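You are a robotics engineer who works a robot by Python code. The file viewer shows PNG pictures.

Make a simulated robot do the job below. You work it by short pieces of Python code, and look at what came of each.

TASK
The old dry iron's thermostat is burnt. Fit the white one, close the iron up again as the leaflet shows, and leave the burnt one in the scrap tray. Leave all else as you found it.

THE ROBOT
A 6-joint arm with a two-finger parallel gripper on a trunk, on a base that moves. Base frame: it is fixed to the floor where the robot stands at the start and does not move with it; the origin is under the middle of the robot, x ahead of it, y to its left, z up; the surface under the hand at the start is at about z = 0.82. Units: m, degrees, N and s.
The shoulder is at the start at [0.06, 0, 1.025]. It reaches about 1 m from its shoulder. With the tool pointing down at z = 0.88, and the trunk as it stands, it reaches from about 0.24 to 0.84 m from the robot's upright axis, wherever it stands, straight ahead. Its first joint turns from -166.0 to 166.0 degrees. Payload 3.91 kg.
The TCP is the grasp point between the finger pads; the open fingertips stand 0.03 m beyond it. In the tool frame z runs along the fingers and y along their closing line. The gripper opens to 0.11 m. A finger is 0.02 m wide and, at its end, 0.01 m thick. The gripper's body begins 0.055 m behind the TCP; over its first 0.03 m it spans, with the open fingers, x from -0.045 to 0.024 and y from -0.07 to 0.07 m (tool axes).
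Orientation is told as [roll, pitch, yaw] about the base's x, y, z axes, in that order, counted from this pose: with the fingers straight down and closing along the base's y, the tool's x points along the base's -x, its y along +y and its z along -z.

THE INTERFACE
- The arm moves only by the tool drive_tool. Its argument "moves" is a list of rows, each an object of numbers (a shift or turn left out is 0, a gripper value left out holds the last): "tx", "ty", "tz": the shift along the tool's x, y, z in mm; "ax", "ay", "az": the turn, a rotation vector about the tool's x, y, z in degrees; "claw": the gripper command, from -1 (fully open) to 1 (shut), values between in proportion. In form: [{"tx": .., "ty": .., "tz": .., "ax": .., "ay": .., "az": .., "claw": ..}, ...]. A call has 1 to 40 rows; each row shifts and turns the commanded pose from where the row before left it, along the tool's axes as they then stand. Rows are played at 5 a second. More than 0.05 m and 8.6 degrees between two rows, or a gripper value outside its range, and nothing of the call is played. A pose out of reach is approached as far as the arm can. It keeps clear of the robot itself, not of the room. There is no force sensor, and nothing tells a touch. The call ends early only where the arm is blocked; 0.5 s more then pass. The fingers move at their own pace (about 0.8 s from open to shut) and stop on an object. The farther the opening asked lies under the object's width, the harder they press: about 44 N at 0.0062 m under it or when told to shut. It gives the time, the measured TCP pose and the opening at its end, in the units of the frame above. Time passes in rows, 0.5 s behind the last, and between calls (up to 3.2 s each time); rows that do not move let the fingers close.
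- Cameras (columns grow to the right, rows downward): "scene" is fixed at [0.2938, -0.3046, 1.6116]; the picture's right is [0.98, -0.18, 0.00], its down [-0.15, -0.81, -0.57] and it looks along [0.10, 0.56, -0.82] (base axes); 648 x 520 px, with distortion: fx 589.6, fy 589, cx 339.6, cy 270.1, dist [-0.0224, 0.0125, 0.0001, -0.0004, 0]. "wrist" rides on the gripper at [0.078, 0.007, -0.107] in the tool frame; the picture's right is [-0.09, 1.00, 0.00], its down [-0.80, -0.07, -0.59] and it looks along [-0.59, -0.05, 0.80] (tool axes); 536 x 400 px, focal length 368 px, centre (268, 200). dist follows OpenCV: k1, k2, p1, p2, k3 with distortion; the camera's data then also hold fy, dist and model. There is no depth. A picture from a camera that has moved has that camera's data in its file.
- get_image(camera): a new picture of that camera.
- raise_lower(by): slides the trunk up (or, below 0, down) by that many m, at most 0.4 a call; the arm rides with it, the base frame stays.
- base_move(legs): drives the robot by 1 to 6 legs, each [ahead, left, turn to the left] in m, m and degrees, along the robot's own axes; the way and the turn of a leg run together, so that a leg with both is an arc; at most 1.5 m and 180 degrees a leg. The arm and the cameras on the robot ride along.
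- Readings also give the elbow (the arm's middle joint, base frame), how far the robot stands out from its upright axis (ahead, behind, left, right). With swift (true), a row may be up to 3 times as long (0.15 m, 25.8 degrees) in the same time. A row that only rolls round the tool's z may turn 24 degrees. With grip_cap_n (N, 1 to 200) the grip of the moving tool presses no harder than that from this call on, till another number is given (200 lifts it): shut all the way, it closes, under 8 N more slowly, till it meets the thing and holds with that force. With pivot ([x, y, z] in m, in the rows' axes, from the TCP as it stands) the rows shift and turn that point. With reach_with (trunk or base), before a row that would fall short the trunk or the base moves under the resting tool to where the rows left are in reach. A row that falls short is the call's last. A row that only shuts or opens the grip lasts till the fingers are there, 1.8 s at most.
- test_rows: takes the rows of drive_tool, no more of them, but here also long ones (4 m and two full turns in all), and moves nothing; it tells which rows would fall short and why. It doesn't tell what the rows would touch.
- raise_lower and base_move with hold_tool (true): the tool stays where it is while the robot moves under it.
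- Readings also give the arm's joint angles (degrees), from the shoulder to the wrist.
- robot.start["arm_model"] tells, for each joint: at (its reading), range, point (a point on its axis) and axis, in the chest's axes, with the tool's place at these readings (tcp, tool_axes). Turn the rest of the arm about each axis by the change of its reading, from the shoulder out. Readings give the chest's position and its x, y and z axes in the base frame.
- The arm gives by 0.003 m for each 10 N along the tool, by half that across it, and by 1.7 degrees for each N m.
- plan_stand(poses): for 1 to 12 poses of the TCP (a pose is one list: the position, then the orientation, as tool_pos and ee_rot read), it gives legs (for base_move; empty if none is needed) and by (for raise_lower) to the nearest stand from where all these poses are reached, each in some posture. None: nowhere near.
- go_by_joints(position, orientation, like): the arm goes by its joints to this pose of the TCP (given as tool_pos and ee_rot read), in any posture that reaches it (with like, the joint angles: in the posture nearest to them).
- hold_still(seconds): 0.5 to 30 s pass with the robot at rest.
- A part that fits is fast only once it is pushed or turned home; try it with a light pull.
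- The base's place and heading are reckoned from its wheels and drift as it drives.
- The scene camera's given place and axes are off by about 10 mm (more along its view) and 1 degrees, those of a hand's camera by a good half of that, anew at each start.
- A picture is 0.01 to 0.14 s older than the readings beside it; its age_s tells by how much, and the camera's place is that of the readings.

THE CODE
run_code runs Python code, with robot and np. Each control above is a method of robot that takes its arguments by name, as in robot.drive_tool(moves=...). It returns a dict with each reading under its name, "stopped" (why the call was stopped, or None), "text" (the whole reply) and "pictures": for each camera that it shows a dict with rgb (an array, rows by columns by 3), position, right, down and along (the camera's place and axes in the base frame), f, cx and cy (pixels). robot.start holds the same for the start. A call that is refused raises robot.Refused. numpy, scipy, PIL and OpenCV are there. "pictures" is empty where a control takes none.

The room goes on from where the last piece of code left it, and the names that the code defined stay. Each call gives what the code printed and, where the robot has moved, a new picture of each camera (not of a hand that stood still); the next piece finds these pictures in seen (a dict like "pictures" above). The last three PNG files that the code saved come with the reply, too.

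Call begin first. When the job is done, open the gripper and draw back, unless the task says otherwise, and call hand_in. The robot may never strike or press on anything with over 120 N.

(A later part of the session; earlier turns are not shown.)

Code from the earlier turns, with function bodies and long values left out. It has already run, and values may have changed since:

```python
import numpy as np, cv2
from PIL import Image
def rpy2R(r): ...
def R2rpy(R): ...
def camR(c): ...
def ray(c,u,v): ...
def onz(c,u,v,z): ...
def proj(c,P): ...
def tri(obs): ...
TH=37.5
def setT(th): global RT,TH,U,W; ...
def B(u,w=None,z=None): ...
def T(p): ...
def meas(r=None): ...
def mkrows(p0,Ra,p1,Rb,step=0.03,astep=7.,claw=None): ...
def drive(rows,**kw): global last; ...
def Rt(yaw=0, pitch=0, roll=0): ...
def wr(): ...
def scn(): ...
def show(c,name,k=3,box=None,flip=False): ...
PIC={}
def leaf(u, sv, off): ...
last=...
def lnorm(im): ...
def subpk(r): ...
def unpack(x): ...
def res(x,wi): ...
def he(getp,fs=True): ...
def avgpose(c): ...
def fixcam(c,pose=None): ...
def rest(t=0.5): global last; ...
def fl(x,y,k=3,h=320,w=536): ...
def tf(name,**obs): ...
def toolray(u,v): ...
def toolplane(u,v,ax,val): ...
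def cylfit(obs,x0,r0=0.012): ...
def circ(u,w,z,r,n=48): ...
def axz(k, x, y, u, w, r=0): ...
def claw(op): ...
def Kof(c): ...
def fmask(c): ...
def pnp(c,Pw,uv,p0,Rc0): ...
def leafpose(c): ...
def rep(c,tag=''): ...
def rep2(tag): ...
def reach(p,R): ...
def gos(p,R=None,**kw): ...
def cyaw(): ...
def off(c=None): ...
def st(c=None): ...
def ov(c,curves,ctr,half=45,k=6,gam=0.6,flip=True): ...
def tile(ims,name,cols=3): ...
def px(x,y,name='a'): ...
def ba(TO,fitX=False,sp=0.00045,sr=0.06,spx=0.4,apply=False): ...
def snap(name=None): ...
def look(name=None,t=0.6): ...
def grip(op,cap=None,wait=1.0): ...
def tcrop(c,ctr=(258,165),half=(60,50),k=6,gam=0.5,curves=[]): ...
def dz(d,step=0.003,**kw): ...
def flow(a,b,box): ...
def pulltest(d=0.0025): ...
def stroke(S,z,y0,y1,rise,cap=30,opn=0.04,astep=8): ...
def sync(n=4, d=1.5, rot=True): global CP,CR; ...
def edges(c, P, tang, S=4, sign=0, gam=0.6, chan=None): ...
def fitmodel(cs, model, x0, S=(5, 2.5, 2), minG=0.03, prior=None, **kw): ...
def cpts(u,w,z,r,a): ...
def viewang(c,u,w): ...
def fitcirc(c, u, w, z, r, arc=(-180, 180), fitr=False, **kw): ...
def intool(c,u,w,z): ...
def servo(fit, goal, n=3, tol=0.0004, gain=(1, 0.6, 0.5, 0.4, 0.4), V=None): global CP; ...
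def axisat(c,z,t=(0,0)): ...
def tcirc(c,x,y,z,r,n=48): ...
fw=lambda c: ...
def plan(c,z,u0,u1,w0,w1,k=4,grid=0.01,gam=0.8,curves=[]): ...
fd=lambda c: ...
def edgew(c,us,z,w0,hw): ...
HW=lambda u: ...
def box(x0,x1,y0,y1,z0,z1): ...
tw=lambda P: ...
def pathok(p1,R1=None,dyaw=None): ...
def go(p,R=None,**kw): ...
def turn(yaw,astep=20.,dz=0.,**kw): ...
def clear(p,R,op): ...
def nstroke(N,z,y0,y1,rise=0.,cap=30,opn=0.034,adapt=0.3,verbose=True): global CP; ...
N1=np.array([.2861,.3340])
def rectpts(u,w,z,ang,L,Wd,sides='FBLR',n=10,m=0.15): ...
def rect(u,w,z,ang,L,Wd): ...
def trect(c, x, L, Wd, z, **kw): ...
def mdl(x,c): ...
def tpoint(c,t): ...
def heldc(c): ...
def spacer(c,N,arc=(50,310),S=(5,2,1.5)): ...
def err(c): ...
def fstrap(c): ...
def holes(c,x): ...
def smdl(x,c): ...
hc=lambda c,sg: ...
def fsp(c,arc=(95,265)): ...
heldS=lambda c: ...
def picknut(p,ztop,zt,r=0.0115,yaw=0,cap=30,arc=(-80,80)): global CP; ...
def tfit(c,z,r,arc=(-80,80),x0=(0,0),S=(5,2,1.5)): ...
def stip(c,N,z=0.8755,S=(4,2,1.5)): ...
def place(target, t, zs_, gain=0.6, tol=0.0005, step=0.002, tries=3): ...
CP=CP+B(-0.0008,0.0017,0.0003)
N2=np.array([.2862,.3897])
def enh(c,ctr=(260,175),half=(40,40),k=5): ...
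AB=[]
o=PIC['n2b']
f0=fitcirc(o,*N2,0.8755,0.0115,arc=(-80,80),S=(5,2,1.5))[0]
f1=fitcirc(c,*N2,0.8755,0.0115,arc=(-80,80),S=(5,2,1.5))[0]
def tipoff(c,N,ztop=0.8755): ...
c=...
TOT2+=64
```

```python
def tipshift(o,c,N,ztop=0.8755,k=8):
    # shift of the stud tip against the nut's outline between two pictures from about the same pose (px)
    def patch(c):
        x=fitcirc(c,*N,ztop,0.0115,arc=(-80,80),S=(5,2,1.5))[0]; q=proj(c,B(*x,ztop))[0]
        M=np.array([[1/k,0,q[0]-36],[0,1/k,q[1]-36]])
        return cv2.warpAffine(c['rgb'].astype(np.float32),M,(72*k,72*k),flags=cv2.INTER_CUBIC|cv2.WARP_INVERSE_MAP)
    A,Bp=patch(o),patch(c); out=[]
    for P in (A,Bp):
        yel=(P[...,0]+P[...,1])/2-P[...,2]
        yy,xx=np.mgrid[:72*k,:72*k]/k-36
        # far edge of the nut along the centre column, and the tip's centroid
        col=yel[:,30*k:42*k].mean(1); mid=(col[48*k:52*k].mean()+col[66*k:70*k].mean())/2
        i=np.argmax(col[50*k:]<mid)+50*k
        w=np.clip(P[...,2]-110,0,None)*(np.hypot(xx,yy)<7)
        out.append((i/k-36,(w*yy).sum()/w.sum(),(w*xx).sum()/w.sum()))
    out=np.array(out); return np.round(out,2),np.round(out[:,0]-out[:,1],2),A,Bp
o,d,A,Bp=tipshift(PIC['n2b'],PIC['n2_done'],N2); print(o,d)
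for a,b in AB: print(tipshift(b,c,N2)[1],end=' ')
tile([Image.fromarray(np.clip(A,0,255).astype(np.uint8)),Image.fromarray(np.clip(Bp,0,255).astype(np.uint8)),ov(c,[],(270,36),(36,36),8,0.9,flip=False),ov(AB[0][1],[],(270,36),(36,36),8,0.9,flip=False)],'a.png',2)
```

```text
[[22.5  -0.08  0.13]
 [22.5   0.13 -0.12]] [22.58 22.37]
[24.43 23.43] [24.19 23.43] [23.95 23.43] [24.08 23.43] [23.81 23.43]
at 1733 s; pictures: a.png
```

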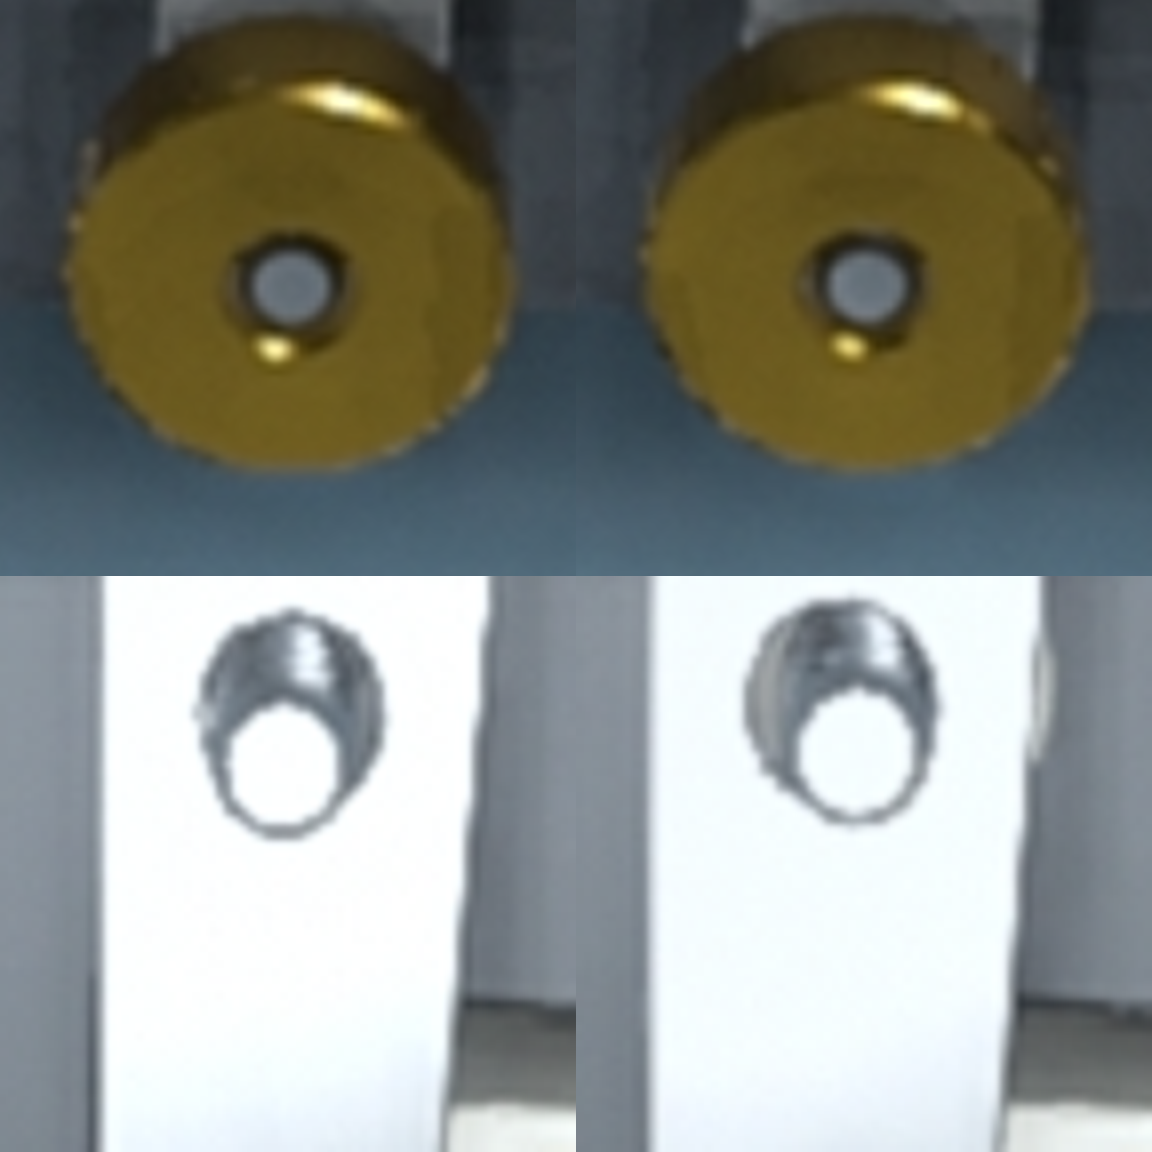

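```python
def polar(c,N,ztop=0.8755,r0=0.009,r1=0.0135,arc=(-180,180)):
    x=fitcirc(c,*N,ztop,0.0115,arc=(-80,80),S=(5,2,1.5))[0]
    a=viewang(c,*x)+np.radians(np.arange(*arc,0.4)); rr=np.linspace(r1,r0,60)
    P=B(np.c_[(x[0]+np.outer(rr,np.cos(a))).ravel(),(x[1]+np.outer(rr,np.sin(a))).ravel(),np.full(rr.size*a.size,ztop)])
    q=proj(c,P).reshape(len(rr),len(a),2).astype(np.float32)
    im=cv2.remap(c['rgb'],q[...,0],q[...,1],cv2.INTER_CUBIC)
    return Image.fromarray((255*(im/255.)**0.7).astype(np.uint8))
grip(0.034,30,0.6); turn(56,astep=16); gos(B(*N2,0.896),Rt(56)); rest(.5); print(grip(0,30,0.8)); S=[look()]
for y in (40,37,34,31,28,25,22,19,16):
    turn(y,astep=8); S.append(look())
TOT2+=40
tile([polar(c,N2) for c in S[1:]],'a.png',1)
```

```text
0.0223
t 1739.7 cmd [286.2 389.7 896. ] yaw 56.0 off [-1.2  1.   1.5] [-0.04 -0.11 -0.  ] open 0.0223 J6 -83.0 
t 1741.2 cmd [286.2 389.7 896. ] yaw 40.0 off [-1.2  2.   1.2] [-0.16 -0.04  0.25] open 0.0224 J6 -67.4 
t 1742.3 cmd [286.2 389.7 896. ] yaw 37.0 off [-0.5  1.7  1. ] [-0.07  0.13  0.24] open 0.0224 J6 -64.5 
t 1743.4 cmd [286.2 389.7 896. ] yaw 34.0 off [-0.8  0.8  1.5] [-0.05  0.14  0.45] open 0.0222 J6 -61.5 
t 1744.6 cmd [286.2 389.7 896. ] yaw 31.0 off [-0.3  0.7  2.1] [-0.08  0.09  0.06] open 0.0221 J6 -58.2 
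t 1745.7 cmd [286.2 389.7 896. ] yaw 28.0 off [0.2 0.5 1.1] [-0.09  0.18  0.1 ] open 0.0222 J6 -55.5 
t 1746.7 cmd [286.2 389.7 896. ] yaw 25.0 off [0.6 1.1 1.7] [-0.09  0.15  0.27] open 0.0222 J6 -52.6 
t 1747.7 cmd [286.2 389.7 896. ] yaw 22.0 off [-0.1  0.6  1.1] [ 0.07 -0.22  0.26] open 0.0222 J6 -49.2 
t 1748.8 cmd [286.2 389.7 896. ] yaw 19.0 off [-0.   0.8  1.4] [ 0.2  -0.35  0.65] open 0.0223 J6 -46.5 
t 1749.8 cmd [286.2 389.7 896. ] yaw 16.0 off [0.5 0.8 1.6] [ 0.07 -0.23  0.38] open 0.0225 J6 -43.2
at 1750 s; pictures: scene, wrist, a.png
```

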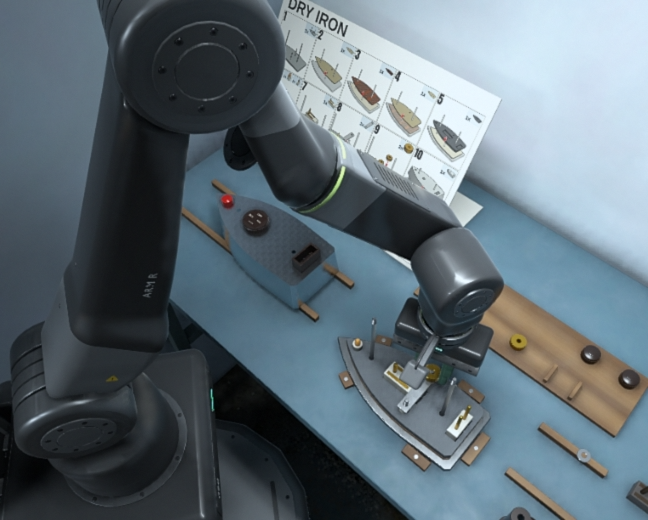

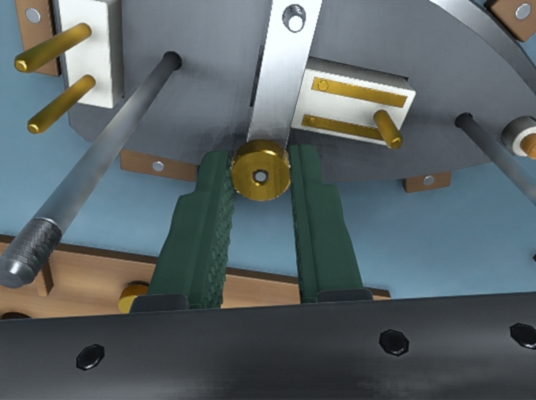

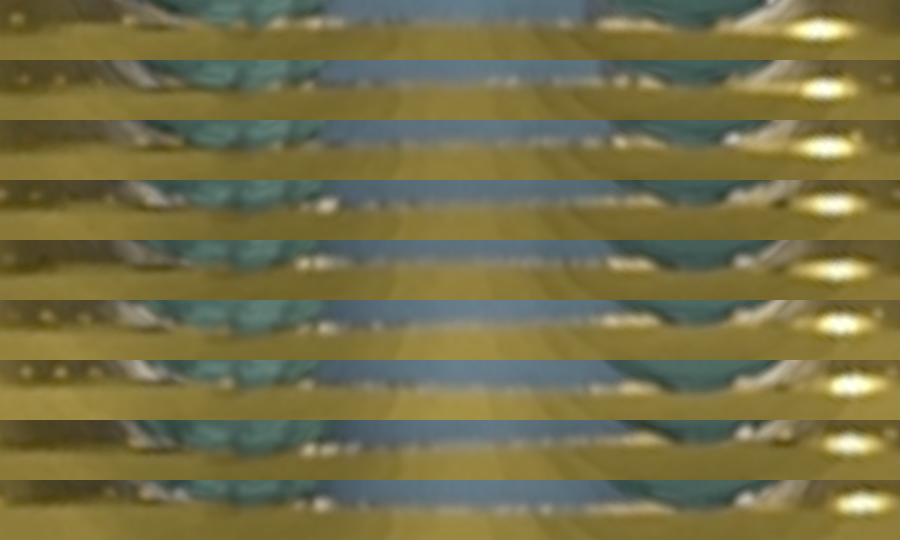

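```python
grip(0.034,40,0.6); turn(64,astep=16); gos(B(*N2,0.896),Rt(64)); rest(.5); print(grip(0,40,0.8)); S=[look()]
for y in (48,42,36,30,24):
    turn(y,astep=8); S.append(look())
TOT2+=40
grip(0.034,30,0.6); turn(8); gos(B(*T(PIC['n2b']['p'])),Rt(8),step=0.004); c=look('n2_done2')
print(tipshift(PIC['n2b'],c,N2)[:2])
```

```text
0.0222
t 1755.4 cmd [286.2 389.7 896. ] yaw 64.0 off [-1.   0.7  1.1] [-0.17 -0.05  0.02] open 0.0222 J6 -90.9 
t 1756.8 cmd [286.2 389.7 896. ] yaw 48.0 off [-1.1  0.1  1.7] [-0.17 -0.03  0.72] open 0.0219 J6 -75.7 
t 1758.4 cmd [286.2 389.7 896. ] yaw 42.0 off [-1.1  0.3  1.9] [-0.17  0.13  0.38] open 0.0225 J6 -69.5 
t 1759.6 cmd [286.2 389.7 896. ] yaw 36.0 off [-0.3  0.3  1.2] [-0.13  0.1   0.26] open 0.0225 J6 -63.6 
t 1761.2 cmd [286.2 389.7 896. ] yaw 30.0 off [-0.6  0.1  0.8] [-0.18  0.04  0.05] open 0.0219 J6 -57.1 
t 1762.4 cmd [286.2 389.7 896. ] yaw 24.0 off [-0.2  0.7  1.8] [-0.36 -0.2   0.63] open 0.0218 J6 -51.3 
t 1766.5 cmd [287.2 390.6 915.2] yaw 8.0 off [-1.8  1.  -0.2] [ 0.1   0.1  -0.15] open 0.0337 J6 -35.2 
(array([[22.5 , -0.08,  0.13],
       [22.25, -0.36, -0.8 ]]), array([22.58, 22.61]))
at 1766 s; pictures: scene, wrist
```

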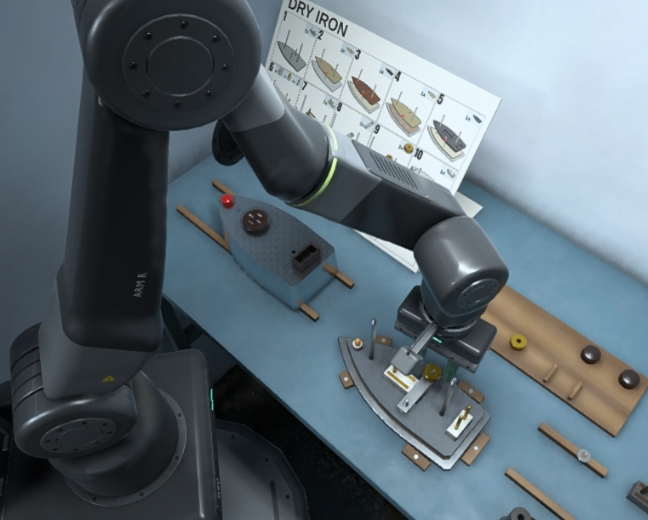

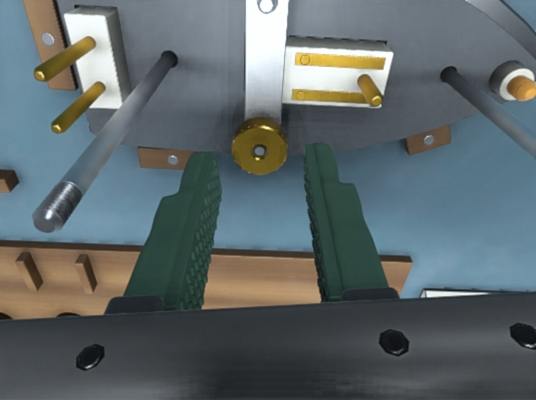

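```python
gos(B(*N2,0.93),step=0.005); turn(90); gos(B(*N2,0.998),step=0.015); gos(B(*N1,0.998),step=0.02); gos(B(*N1,0.92),step=0.012); gos(B(*N1,0.9135),step=0.003); c1=look('n1_stud90')
turn(136); c2=look('n1_stud136')
ims=[]
for c in (c1,c2):
    ims.append(ov(c,[circ(*N1,0.875,0.002),circ(*N1,0.8635,0.0035)],B(*N1,0.87),(36,36),8,0.9))
tile(ims,'a.png',2)
```

```text
t 1774.9 cmd [286.1 334.  913.5] yaw 90.0 off [-1.  -0.4  2.1] [-0.11  0.04 -0.17] open 0.0337 J6 -121.1 
t 1776.7 cmd [286.1 334.  913.5] yaw 136.0 off [-0.4  1.4  0.9] [-0.01 -0.08  0.14] open 0.0337 J6 -166.9
at 1777 s; pictures: scene, wrist, a.png
```

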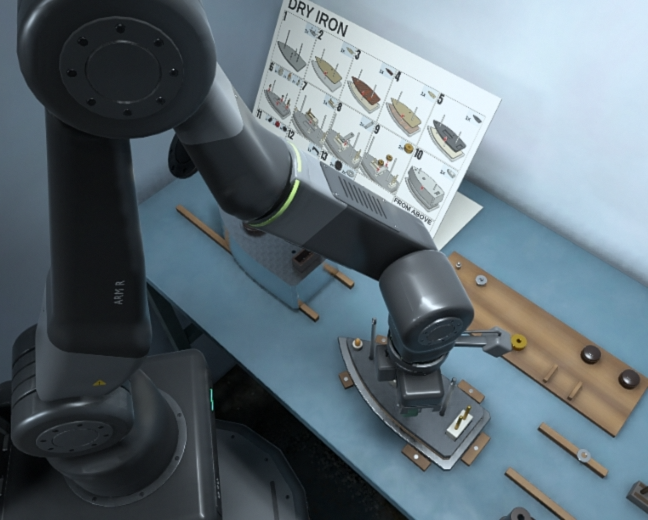

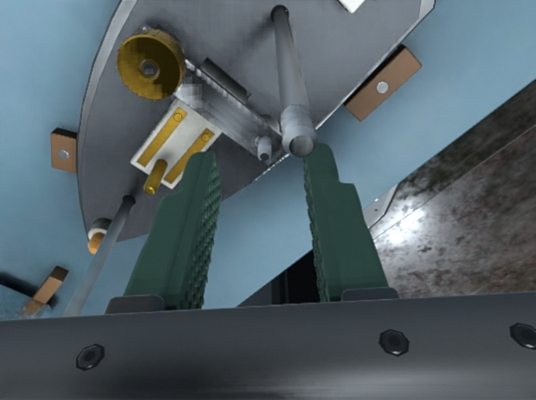

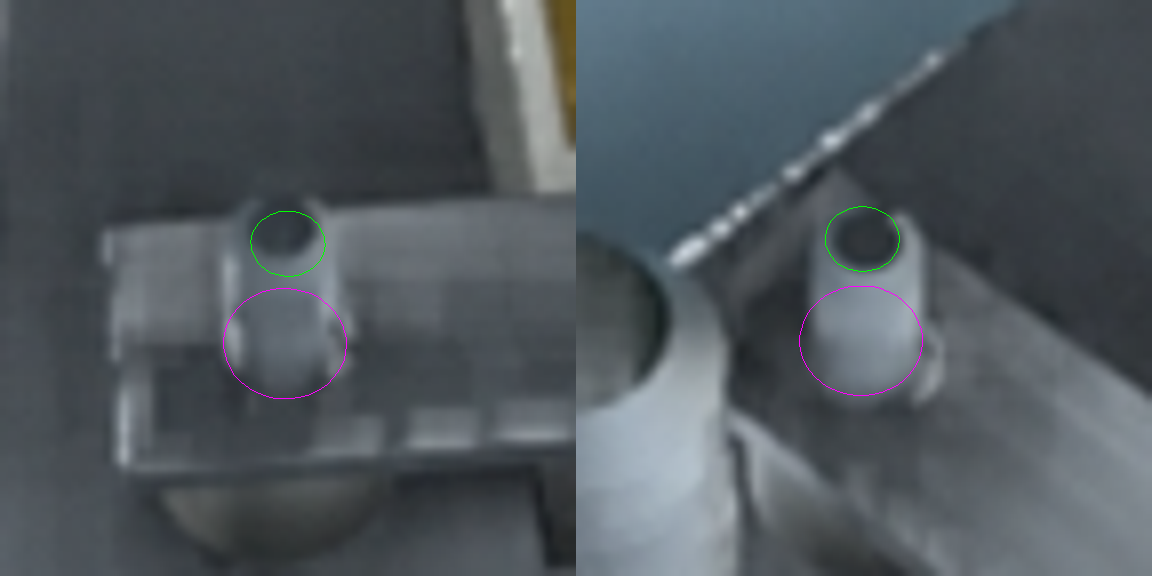

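```python
e1=T(onz(*px(282,226),0.875)); e2=T(onz(*px(866,237),0.875)); print(e1,e2)
turn(90); gos(B(*N1,0.93),step=0.005); gos(B(*N1,1.0),step=0.015)
pN=(0.3456,0.5311)
gos(B(*pN,1.0),step=0.025)
im,a,b=picknut(pN,0.840,0.8615)
xn=tfit(b,0.0215,0.0115); print(xn)
tile([im,tcrop(a,k=4),tcrop(b,k=4,curves=[tcirc(b,*xn[0],0.0215,0.0115)] if False else [])],'a.png',3)
```

```text
[0.2851 0.3338 0.875 ] [0.2859 0.3342 0.875 ]
  sync [-0.7 -0.1  1.1] sd [0.3 0.2 0.1] [-0.35 -0.04  0.07]
  err [-0.2   0.39] z 875.1
t 1795.4 cmd [345.6 531.1 861.5] yaw -0.0 off [ 0.1 -0.6 -0.6] [0.34 0.04 0.08] open 0.0337 J6 -26.4 
grip 0.0224
t 1798.3 cmd [345.6 531.1 861.5] yaw -0.0 off [ 0.1 -1.1 -0.4] [ 0.18 -0.07  0.07] open 0.0224 J6 -26.3 
t 1800.6 cmd [345.6 531.1 886.5] yaw -0.0 off [-0.1 -0.4  0.1] [ 0.2  -0.03  0.05] open 0.0224 J6 -26.3 
(array([-0.001 , -0.0004]), (32, 0.21))
at 1801 s; pictures: scene, wrist, a.png
```

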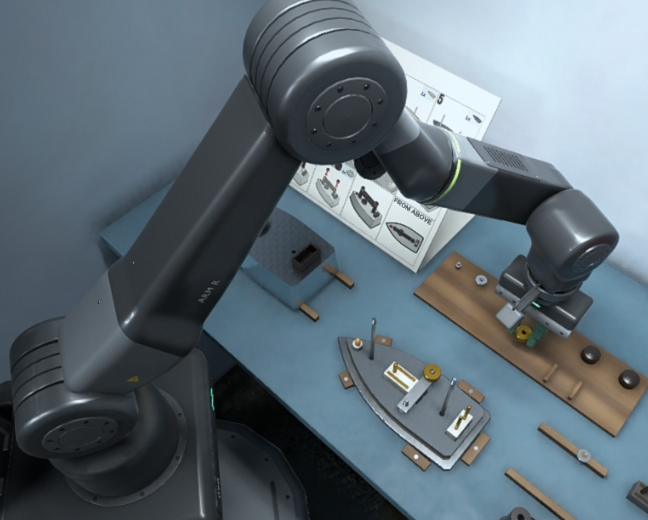

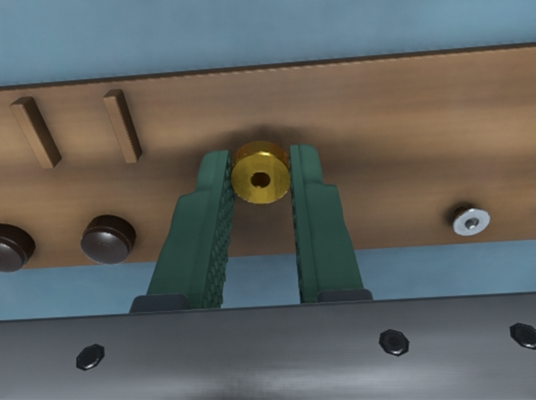

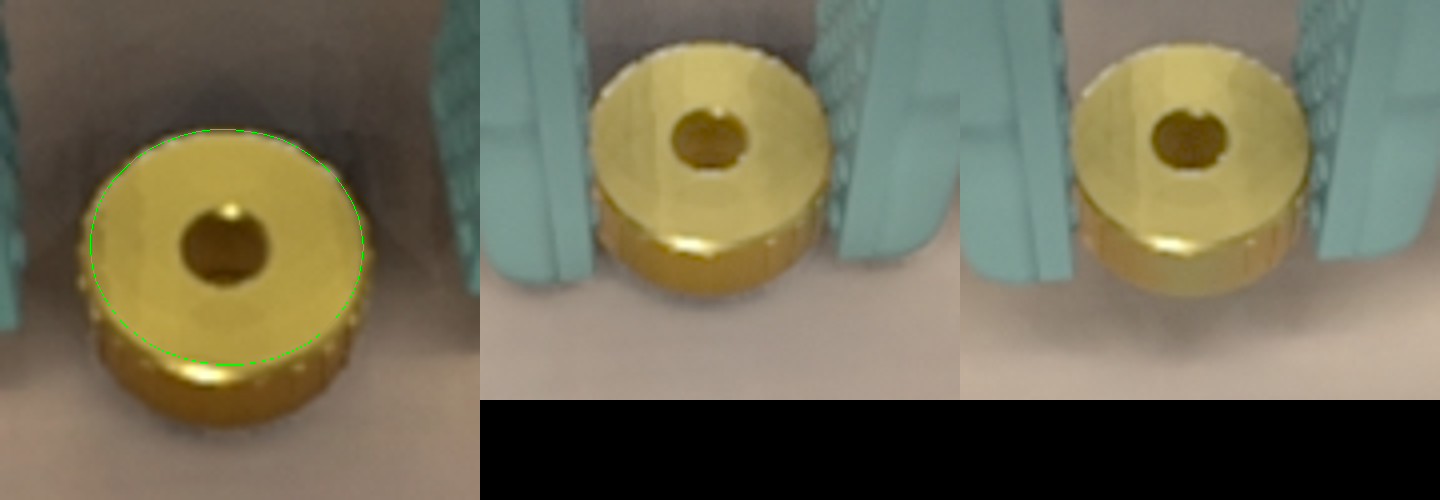

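```python
xn=tfit(b,0.021,0.0115)[0]; print(xn)
N1=np.array([0.2856,0.3340])
gos(B(*pN,1.003),step=0.02); turn(90); gos(B(*N1,1.003),step=0.025); gos(B(*N1,0.94),step=0.012); gos(B(*N1,0.93),step=0.004)
c=place(N1,[*xn,.033],[0.925,0.9125])
tile([ov(c,[circ(*N1,0.875,0.002),circ(*N1,0.8635,0.0035),circ(*N2,0.8755,0.0115)],(230,150),(90,60),6,0.7)],'a.png',1)
```

```text
[-0.0006 -0.0004]
t 1809.3 cmd [285.6 334.  930. ] yaw 90.0 off [ 0.3 -0.4 -1.1] [ 0.32 -0.11 -0.09] open 0.0224 J6 -121.2 
t 1810.7 cmd [285.8 333.9 925. ] yaw 90.0 off [ 0.7 -0.7 -1.2] [ 0.33 -0.15 -0.06] open 0.0224 J6 -121.3 
   e [-0.36  0.19]
t 1813.0 cmd [285.6 334.1 912.5] yaw 90.0 off [-0.1  1.  -0. ] [ 0.32 -0.12 -0.09] open 0.0224 J6 -121.0 
   e [ 0.69 -1.55]
t 1814.6 cmd [286.  333.1 912.5] yaw 90.0 off [ 0.1  0.6 -0.4] [ 0.29 -0.06 -0.08] open 0.0224 J6 -121.3 
   e [ 0.06 -0.26]
at 1815 s; pictures: scene, wrist, a.png
```

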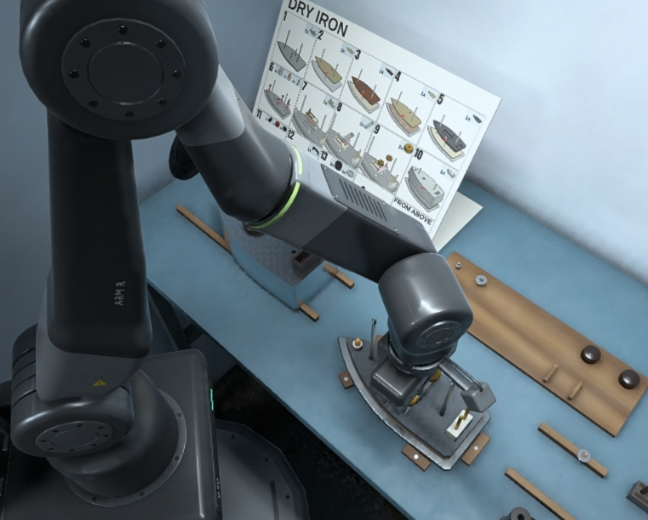

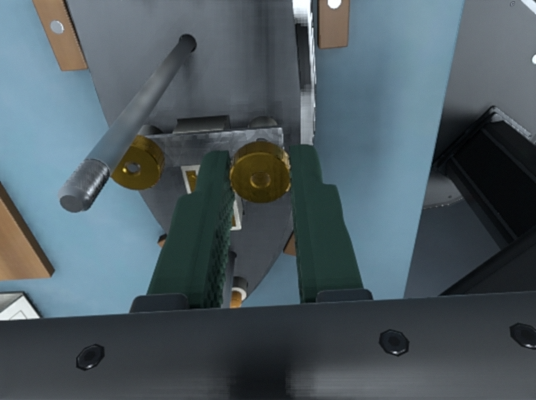

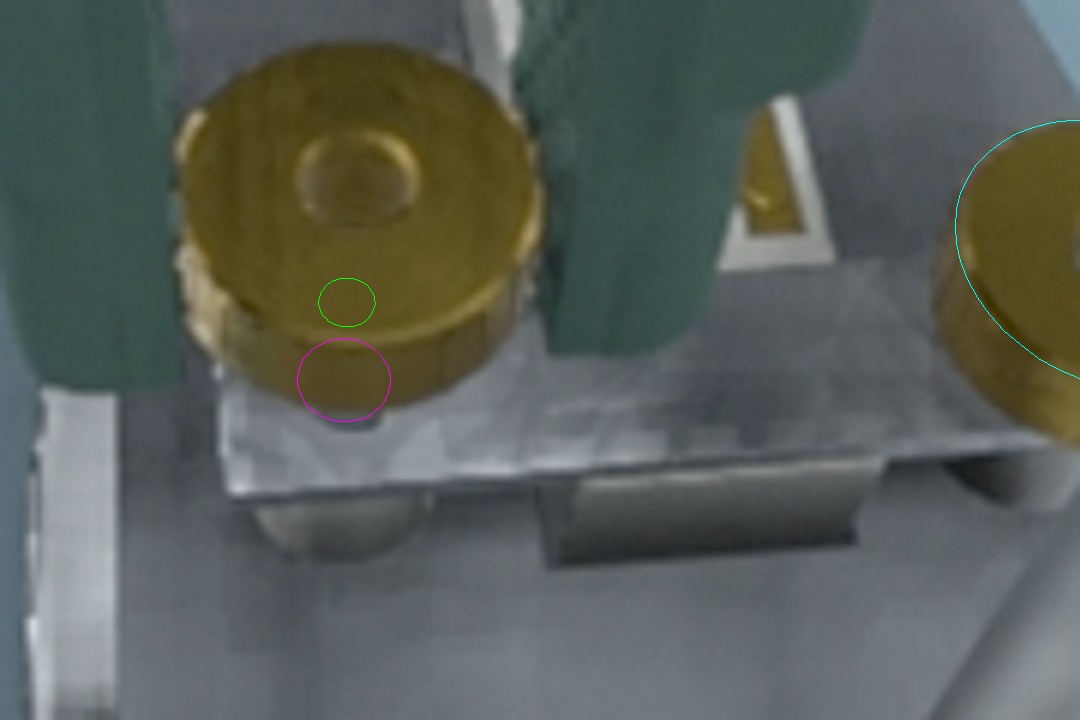

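```python
ims=[]
for z in (0.9065,0.902,0.899):
    gos(np.r_[CP[:2],z],step=0.0015); c=look(); print('  e',np.round((N1-tpoint(c,[*xn,.033])[:2])*1000,2),np.round(tfit(c,0.021,0.0115)[0]*1000,2)); ims.append(tcrop(c,(260,165),(45,50),5))
    if off(c)[0][2]>1.8: break
tile(ims,'a.png',3)
```

```text
t 1816.4 cmd [286.  333.1 906.5] yaw 90.0 off [ 0.   0.  -0.6] [ 0.3  -0.01 -0.05] open 0.0224 J6 -121.3 
  e [0.24 0.34] [ 0.03 -0.55]
t 1818.1 cmd [286.  333.1 902. ] yaw 90.0 off [-0.9 -0.7 -0.9] [ 0.26  0.02 -0.03] open 0.0223 J6 -121.4 
  e [1.16 1.09] [-0.1  -0.62]
t 1819.2 cmd [286.  333.1 899. ] yaw 90.0 off [0.2 0.  0.7] [ 0.44  0.04 -0.08] open 0.0223 J6 -121.6 
  e [0.1  0.27] [ 0.01 -0.5 ]
at 1819 s; pictures: scene, wrist, a.png
```

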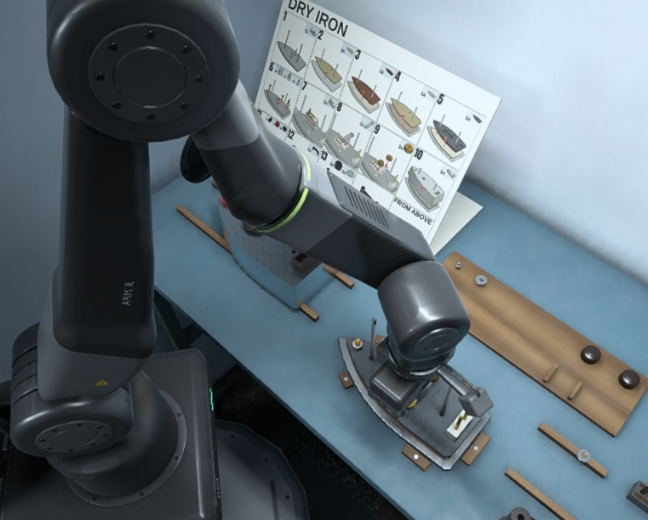

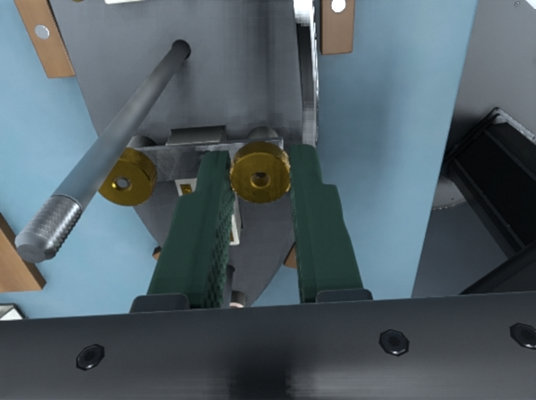

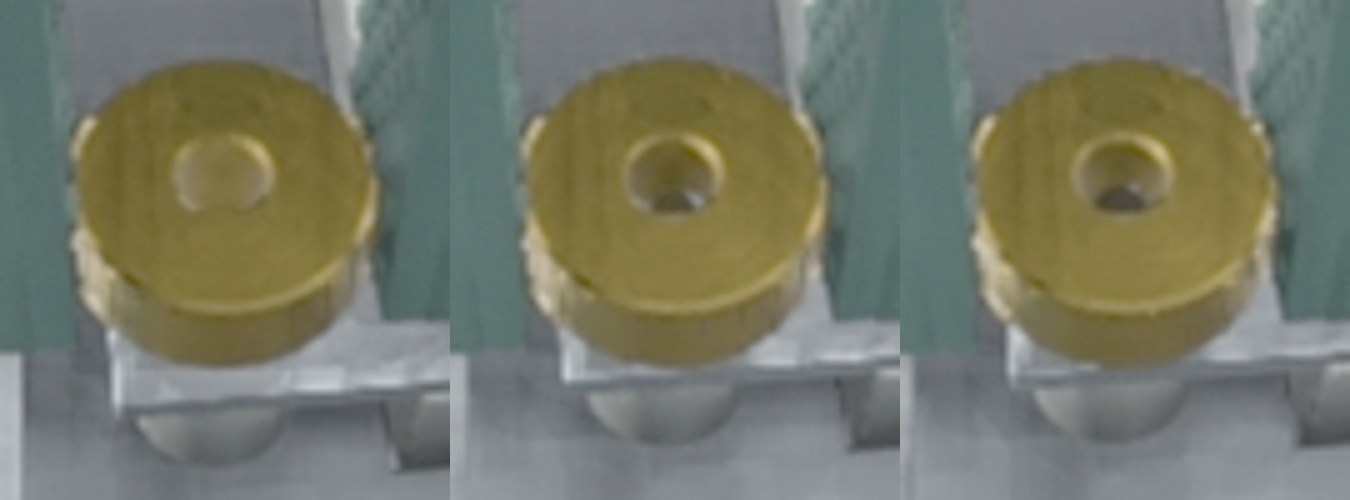

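```python
turn(137,astep=12); c=look(); dz(-0.0007); turn(73,astep=8,dz=-0.0005); c=look(); TOT1=64
N1c=T(c['p'])[:2]; ims=[tcrop(c,(260,165),(45,50),4)]
for i in range(3):
    a,b=nstroke(N1,0.897+max(0,1450-TOT1)/360*0.0007,137,73,rise=-0.001,cap=20); TOT1+=64
    ims.append(tcrop(b,(260,165),(45,50),4))
print(TOT1)
a0,a1=pulltest(0.003); ims+=[tcrop(a0,(260,165),(45,50),4),tcrop(a1,(260,165),(45,50),4)]; dz(-0.002)
tile(ims,'a.png',3)
```

```text
t 1821.0 cmd [286.  333.1 899. ] yaw 137.0 off [-0.7 -0.3 -0.8] [ 0.01 -0.01 -0.37] open 0.0221 J6 -167.8 
t 1823.9 cmd [286.  333.1 897.8] yaw 73.0 off [-0.5  0.3  1. ] [-0.02 -0.07  0.02] open 0.0221 J6 -104.0 
  free [-0.3  1.3 -1.1] grip 0.0226 [286.6 333.3 898.6] end [286.7 332.8 898.6] off [ 1.2 -1.6  0.2] -0.15 0.0226
  free [ 0.8  0.2 -0.1] grip 0.0223 [287.1 334.5 899.3] end [286.9 333.5 898.8] off [ 1.1 -0.6  0.2] -0.2 0.0223
  free [ 0.5 -1.6 -1. ] grip 0.0224 [285.6 333.6 898.6] end [284.9 333.4 899.1] off [-0.9 -0.1  1. ] -0.22 0.0224
256
t 1850.0 cmd [285.8 333.5 898.1] yaw 73.0 off [-0.9 -0.1  1. ] [-0.05 -0.23 -0.22] open 0.0224 J6 -103.6 
t 1850.9 cmd [285.8 333.5 901.1] yaw 73.0 off [-1.1  0.3 -1.7] [-0.14 -0.23 -0.2 ] open 0.0224 J6 -103.5 
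  pull: dz 0.4 of 3.0
at 1851 s; pictures: scene, wrist, a.png
```

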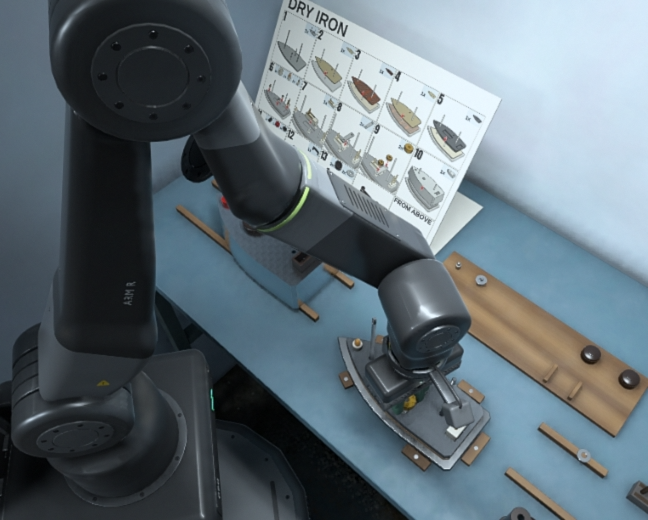

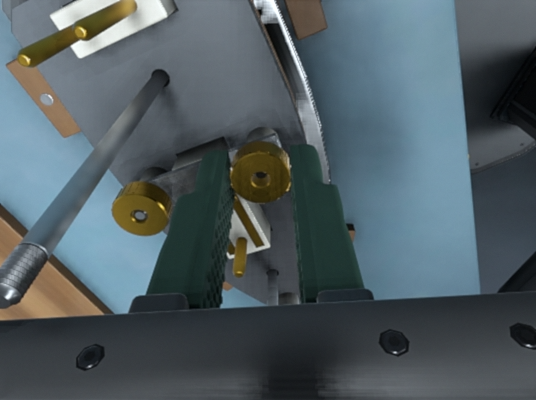

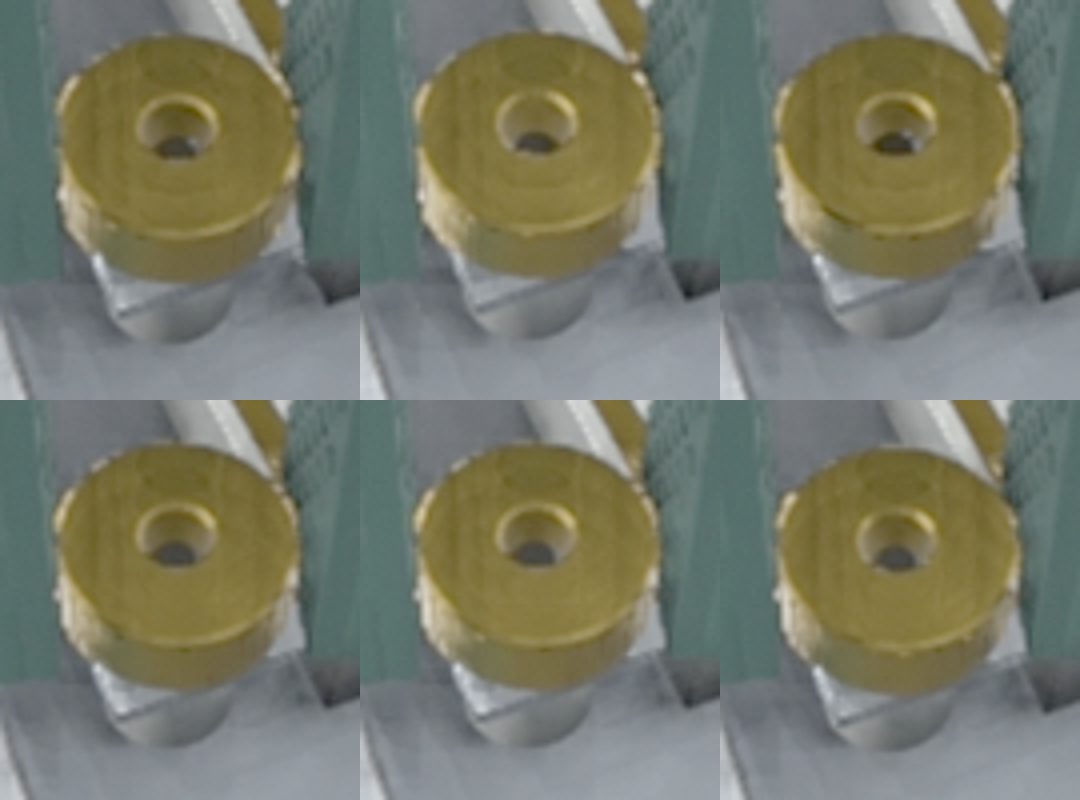

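```python
ims=[]
for i in range(10):
    a,b=nstroke(N1,0.897+max(0,1450-TOT1)/360*0.0007,137,73,rise=-0.0007,cap=20); TOT1+=64
    if i%2: ims.append(tcrop(b,(260,165),(45,50),4))
print(TOT1); tile(ims,'a.png',3)
```

```text
free [ 0.4 -0.1 -0.1] grip 0.0228 [286.8 333.3 900.5] end [286.1 332.9 899.6] off [ 0.3 -1.1  1. ] -0.04 0.0224
  free [-0.4  0.9  0. ] grip 0.0223 [285.9 333.8 899.6] end [285.  333.6 900. ] off [-0.5 -0.7  1.5] -0.12 0.0223
  free [-0.8 -0.5  2. ] grip 0.022 [285.9 332.9 899.5] end [285.8 333.6 899.5] off [ 0.4 -0.3  0.5] -0.16 0.022
  free [ 0.1  0.1 -0.7] grip 0.0221 [286.3 333.3 899.1] end [284.9 333.6 898.3] off [-0.8 -0.4  0.3] -0.13 0.022
  free [0.3 1.1 0.7] grip 0.0224 [286.6 334.3 900.4] end [286.5 334.2 899.4] off [ 0.8 -0.1  1. ] -0.06 0.0219
  free [0.9 0.7 1.1] grip 0.0224 [286.9 333.8 899.7] end [286.5 333.3 898.3] off [ 0.6 -0.9 -0. ] -0.18 0.0222
  free [-0.4  0.3 -1.3] grip 0.0225 [285.7 333.2 898.2] end [285.4 333.8 898.6] off [-0.1 -0.3  1.1] 0.05 0.0222
  free [-0.3  0.3  0.9] grip 0.0222 [286.4 333.1 900. ] end [285.4 333.1 898.4] off [-0.1 -1.   0.3] -0.11 0.0224
  free [ 0.4 -1.1 -0.8] grip 0.0224 [287.  332.7 897.3] end [286.3 333.8 897.8] off [0.6 0.1 0.5] -0.39 0.0223
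  free [-0.5 -1.4  0.4] grip 0.0227 [285.  332.6 898.2] end [285.  334.2 897.5] off [-0.5  0.6 -0.1] -0.32 0.0227
896
at 1936 s; pictures: scene, wrist, a.png
```

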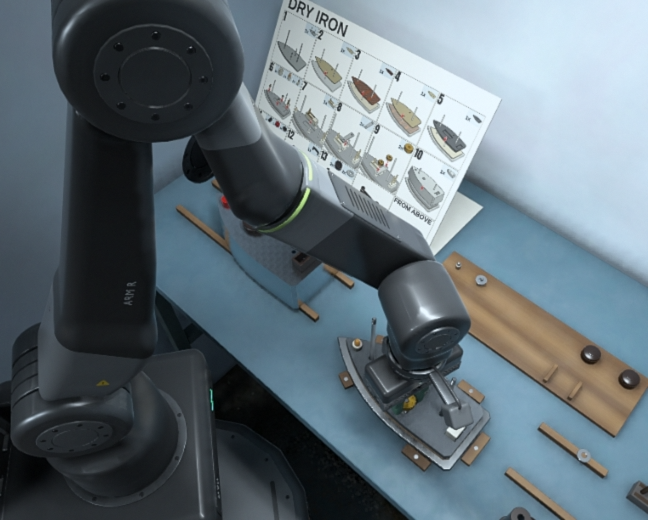

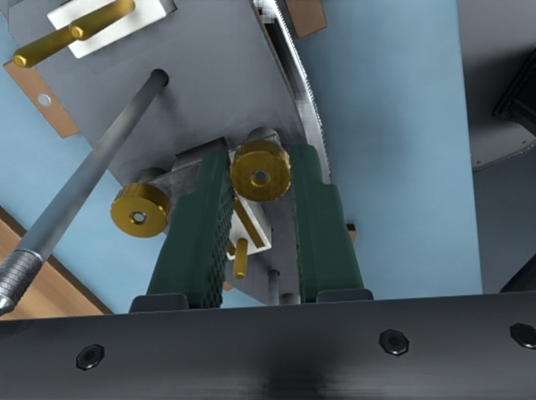

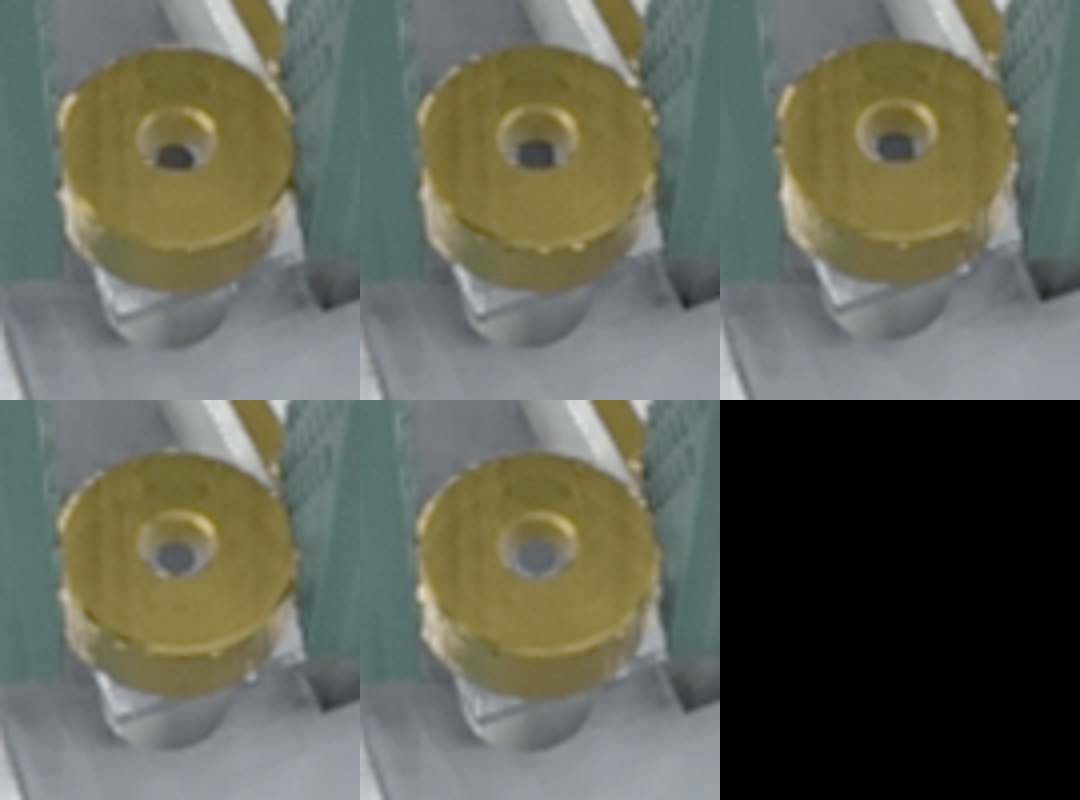

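```python
ims=[];AB1=[]
for i in range(12):
    a,b=nstroke(N1,0.8965+max(0,1450-TOT1)/360*0.0007,137,73,rise=-0.0005,cap=20 if TOT1<1400 else 30); TOT1+=64; AB1.append((a,b))
    if i%2: ims.append(tcrop(b,(260,165),(45,50),4))
print(TOT1); tile(ims,'a.png',3)
```

```text
free [-0.1 -0.2 -1.1] grip 0.0228 [286.1 333.2 897.9] end [285.3 333.5 897.5] off [-0.3 -0.4  0.7] 0.03 0.0228
  free [-0.  -0.3 -2.1] grip 0.0226 [285.5 333.2 895.7] end [285.7 333.8 897.7] off [ 0.1 -0.1  1.4] 0.21 0.0226
  free [ 1.1 -0.2 -2.1] grip 0.0225 [286.9 334.7 896.3] end [286.7 332.9 895.8] off [ 0.7 -1.1 -0.4] 0.02 0.0225
  free [ 1.   0.7 -0.8] grip 0.0224 [285.8 333.7 897.1] end [285.7 333.8 897. ] off [-0.2 -0.4  0.5] -0.35 0.0224
  free [-0.4  1.2  0.1] grip 0.0222 [285.8 333.7 897. ] end [285.7 332.7 897. ] off [ 0.2 -1.7  0.4] -0.06 0.0222
  free [-1.   0.3 -0. ] grip 0.0223 [286.1 334.  896.6] end [285.5 333.7 895.8] off [ 0.2 -0.4 -0.6] -0.24 0.0223
  free [ 0.7 -0.4 -0.5] grip 0.0225 [286.2 334.2 896. ] end [286.4 333.7 895.8] off [ 0.5 -0.2 -0.4] -0.31 0.0222
  free [-0.5 -0.1 -1.5] grip 0.0221 [285.3 333.9 895.9] end [285.4 333.9 895.7] off [-0.  -0.1 -0.1] 0.15 0.0222
  free [-0.6 -0.3 -1.3] grip 0.0224 [286.6 334.3 896.1] end [286.7 333.7 895.9] off [ 1.2 -0.3  0.2] -0.15 0.0219
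  free [-1.2 -0.6 -1.4] grip 0.022 [286.  332.9 895.1] end [285.1 333.6 895.3] off [-0.1 -0.2 -0.3] 0.24 0.0219
  free [ 0.6  0.2 -0.7] grip 0.0222 [285.7 334.2 895.6] end [285.6 333.3 895.2] off [-0.1 -0.8 -0.6] 0.2 0.0221
  free [ 0.1 -0.4 -0.9] grip 0.0222 [284.8 333.2 896.1] end [285.2 334.2 895.5] off [-0.4  0.3 -0.2] 0.18 0.0223
1664
at 2037 s; pictures: scene, wrist, a.png
```

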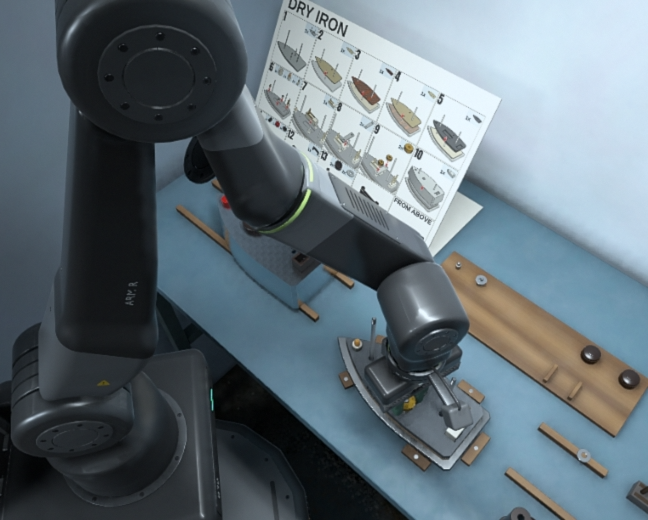

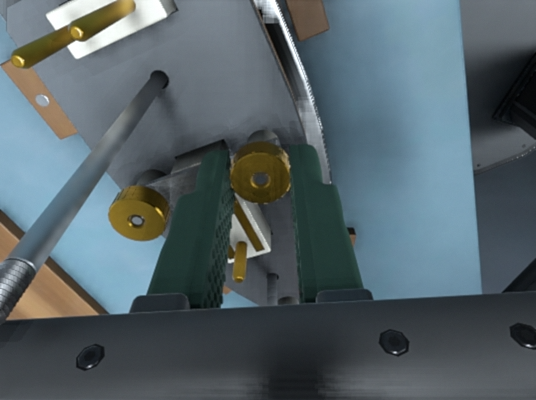

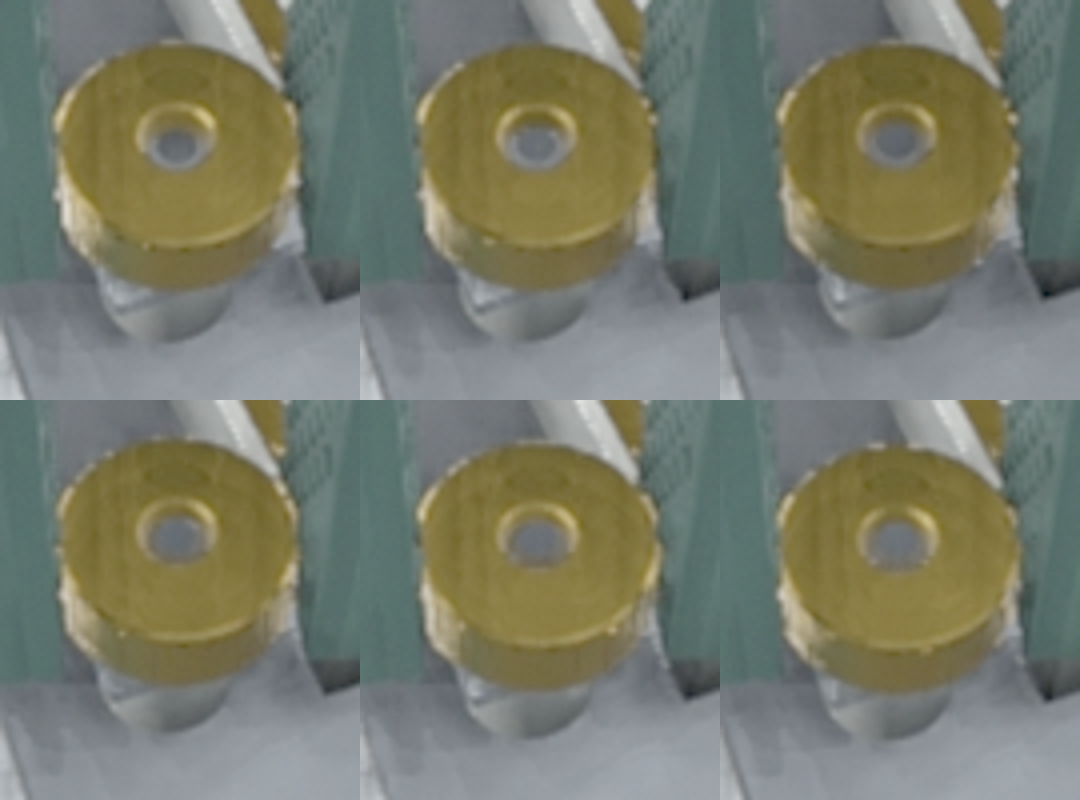

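```python
grip(0.034,40,0.6); turn(137,astep=16); gos(B(*N1,0.896),Rt(137)); rest(.5); print(grip(0,40,0.8)); S=[look()]
for y in (121,109,97,85,75):
    turn(y,astep=8); S.append(look())
TOT1+=62
grip(0.034,30,0.6); turn(90); gos(B(*T(PIC['n1a']['p'])),Rt(90),step=0.004); c=look('n1_done')
o=PIC['n1a']
tile([ov(o,[],B(*N1,0.872),(45,45),7,0.7),ov(c,[],B(*N1,0.872),(45,45),7,0.7)],'a.png',2)
```

```text
0.0221
t 2043.4 cmd [285.6 334.  896. ] yaw 137.0 off [ 0.3 -0.1 -0.4] [ 0.08 -0.1   0.04] open 0.0221 J6 -168.1 
t 2044.8 cmd [285.6 334.  896. ] yaw 121.0 off [-0.  -1.2 -1.2] [0.08 0.01 0.76] open 0.0217 J6 -153.0 
t 2046.1 cmd [285.6 334.  896. ] yaw 109.0 off [-1.1 -0.4 -0.9] [ 0.07 -0.    0.27] open 0.0223 J6 -140.5 
t 2047.4 cmd [285.6 334.  896. ] yaw 97.0 off [-1.2 -0.2 -0.1] [ 0.05 -0.33  0.21] open 0.0217 J6 -127.7 
t 2048.8 cmd [285.6 334.  896. ] yaw 85.0 off [-0.1 -0.2 -0.5] [0.01 0.03 0.69] open 0.0221 J6 -116.8 
t 2050.1 cmd [285.6 334.  896. ] yaw 75.0 off [-0.9  0.  -0. ] [0.04 0.29 0.4 ] open 0.0221 J6 -107.0 
t 2054.1 cmd [285.9 334.4 914.3] yaw 90.0 off [ 0.8  0.5 -1.5] [-0.    0.12  0.08] open 0.0342 J6 -121.3
at 2054 s; pictures: scene, wrist, a.png
```

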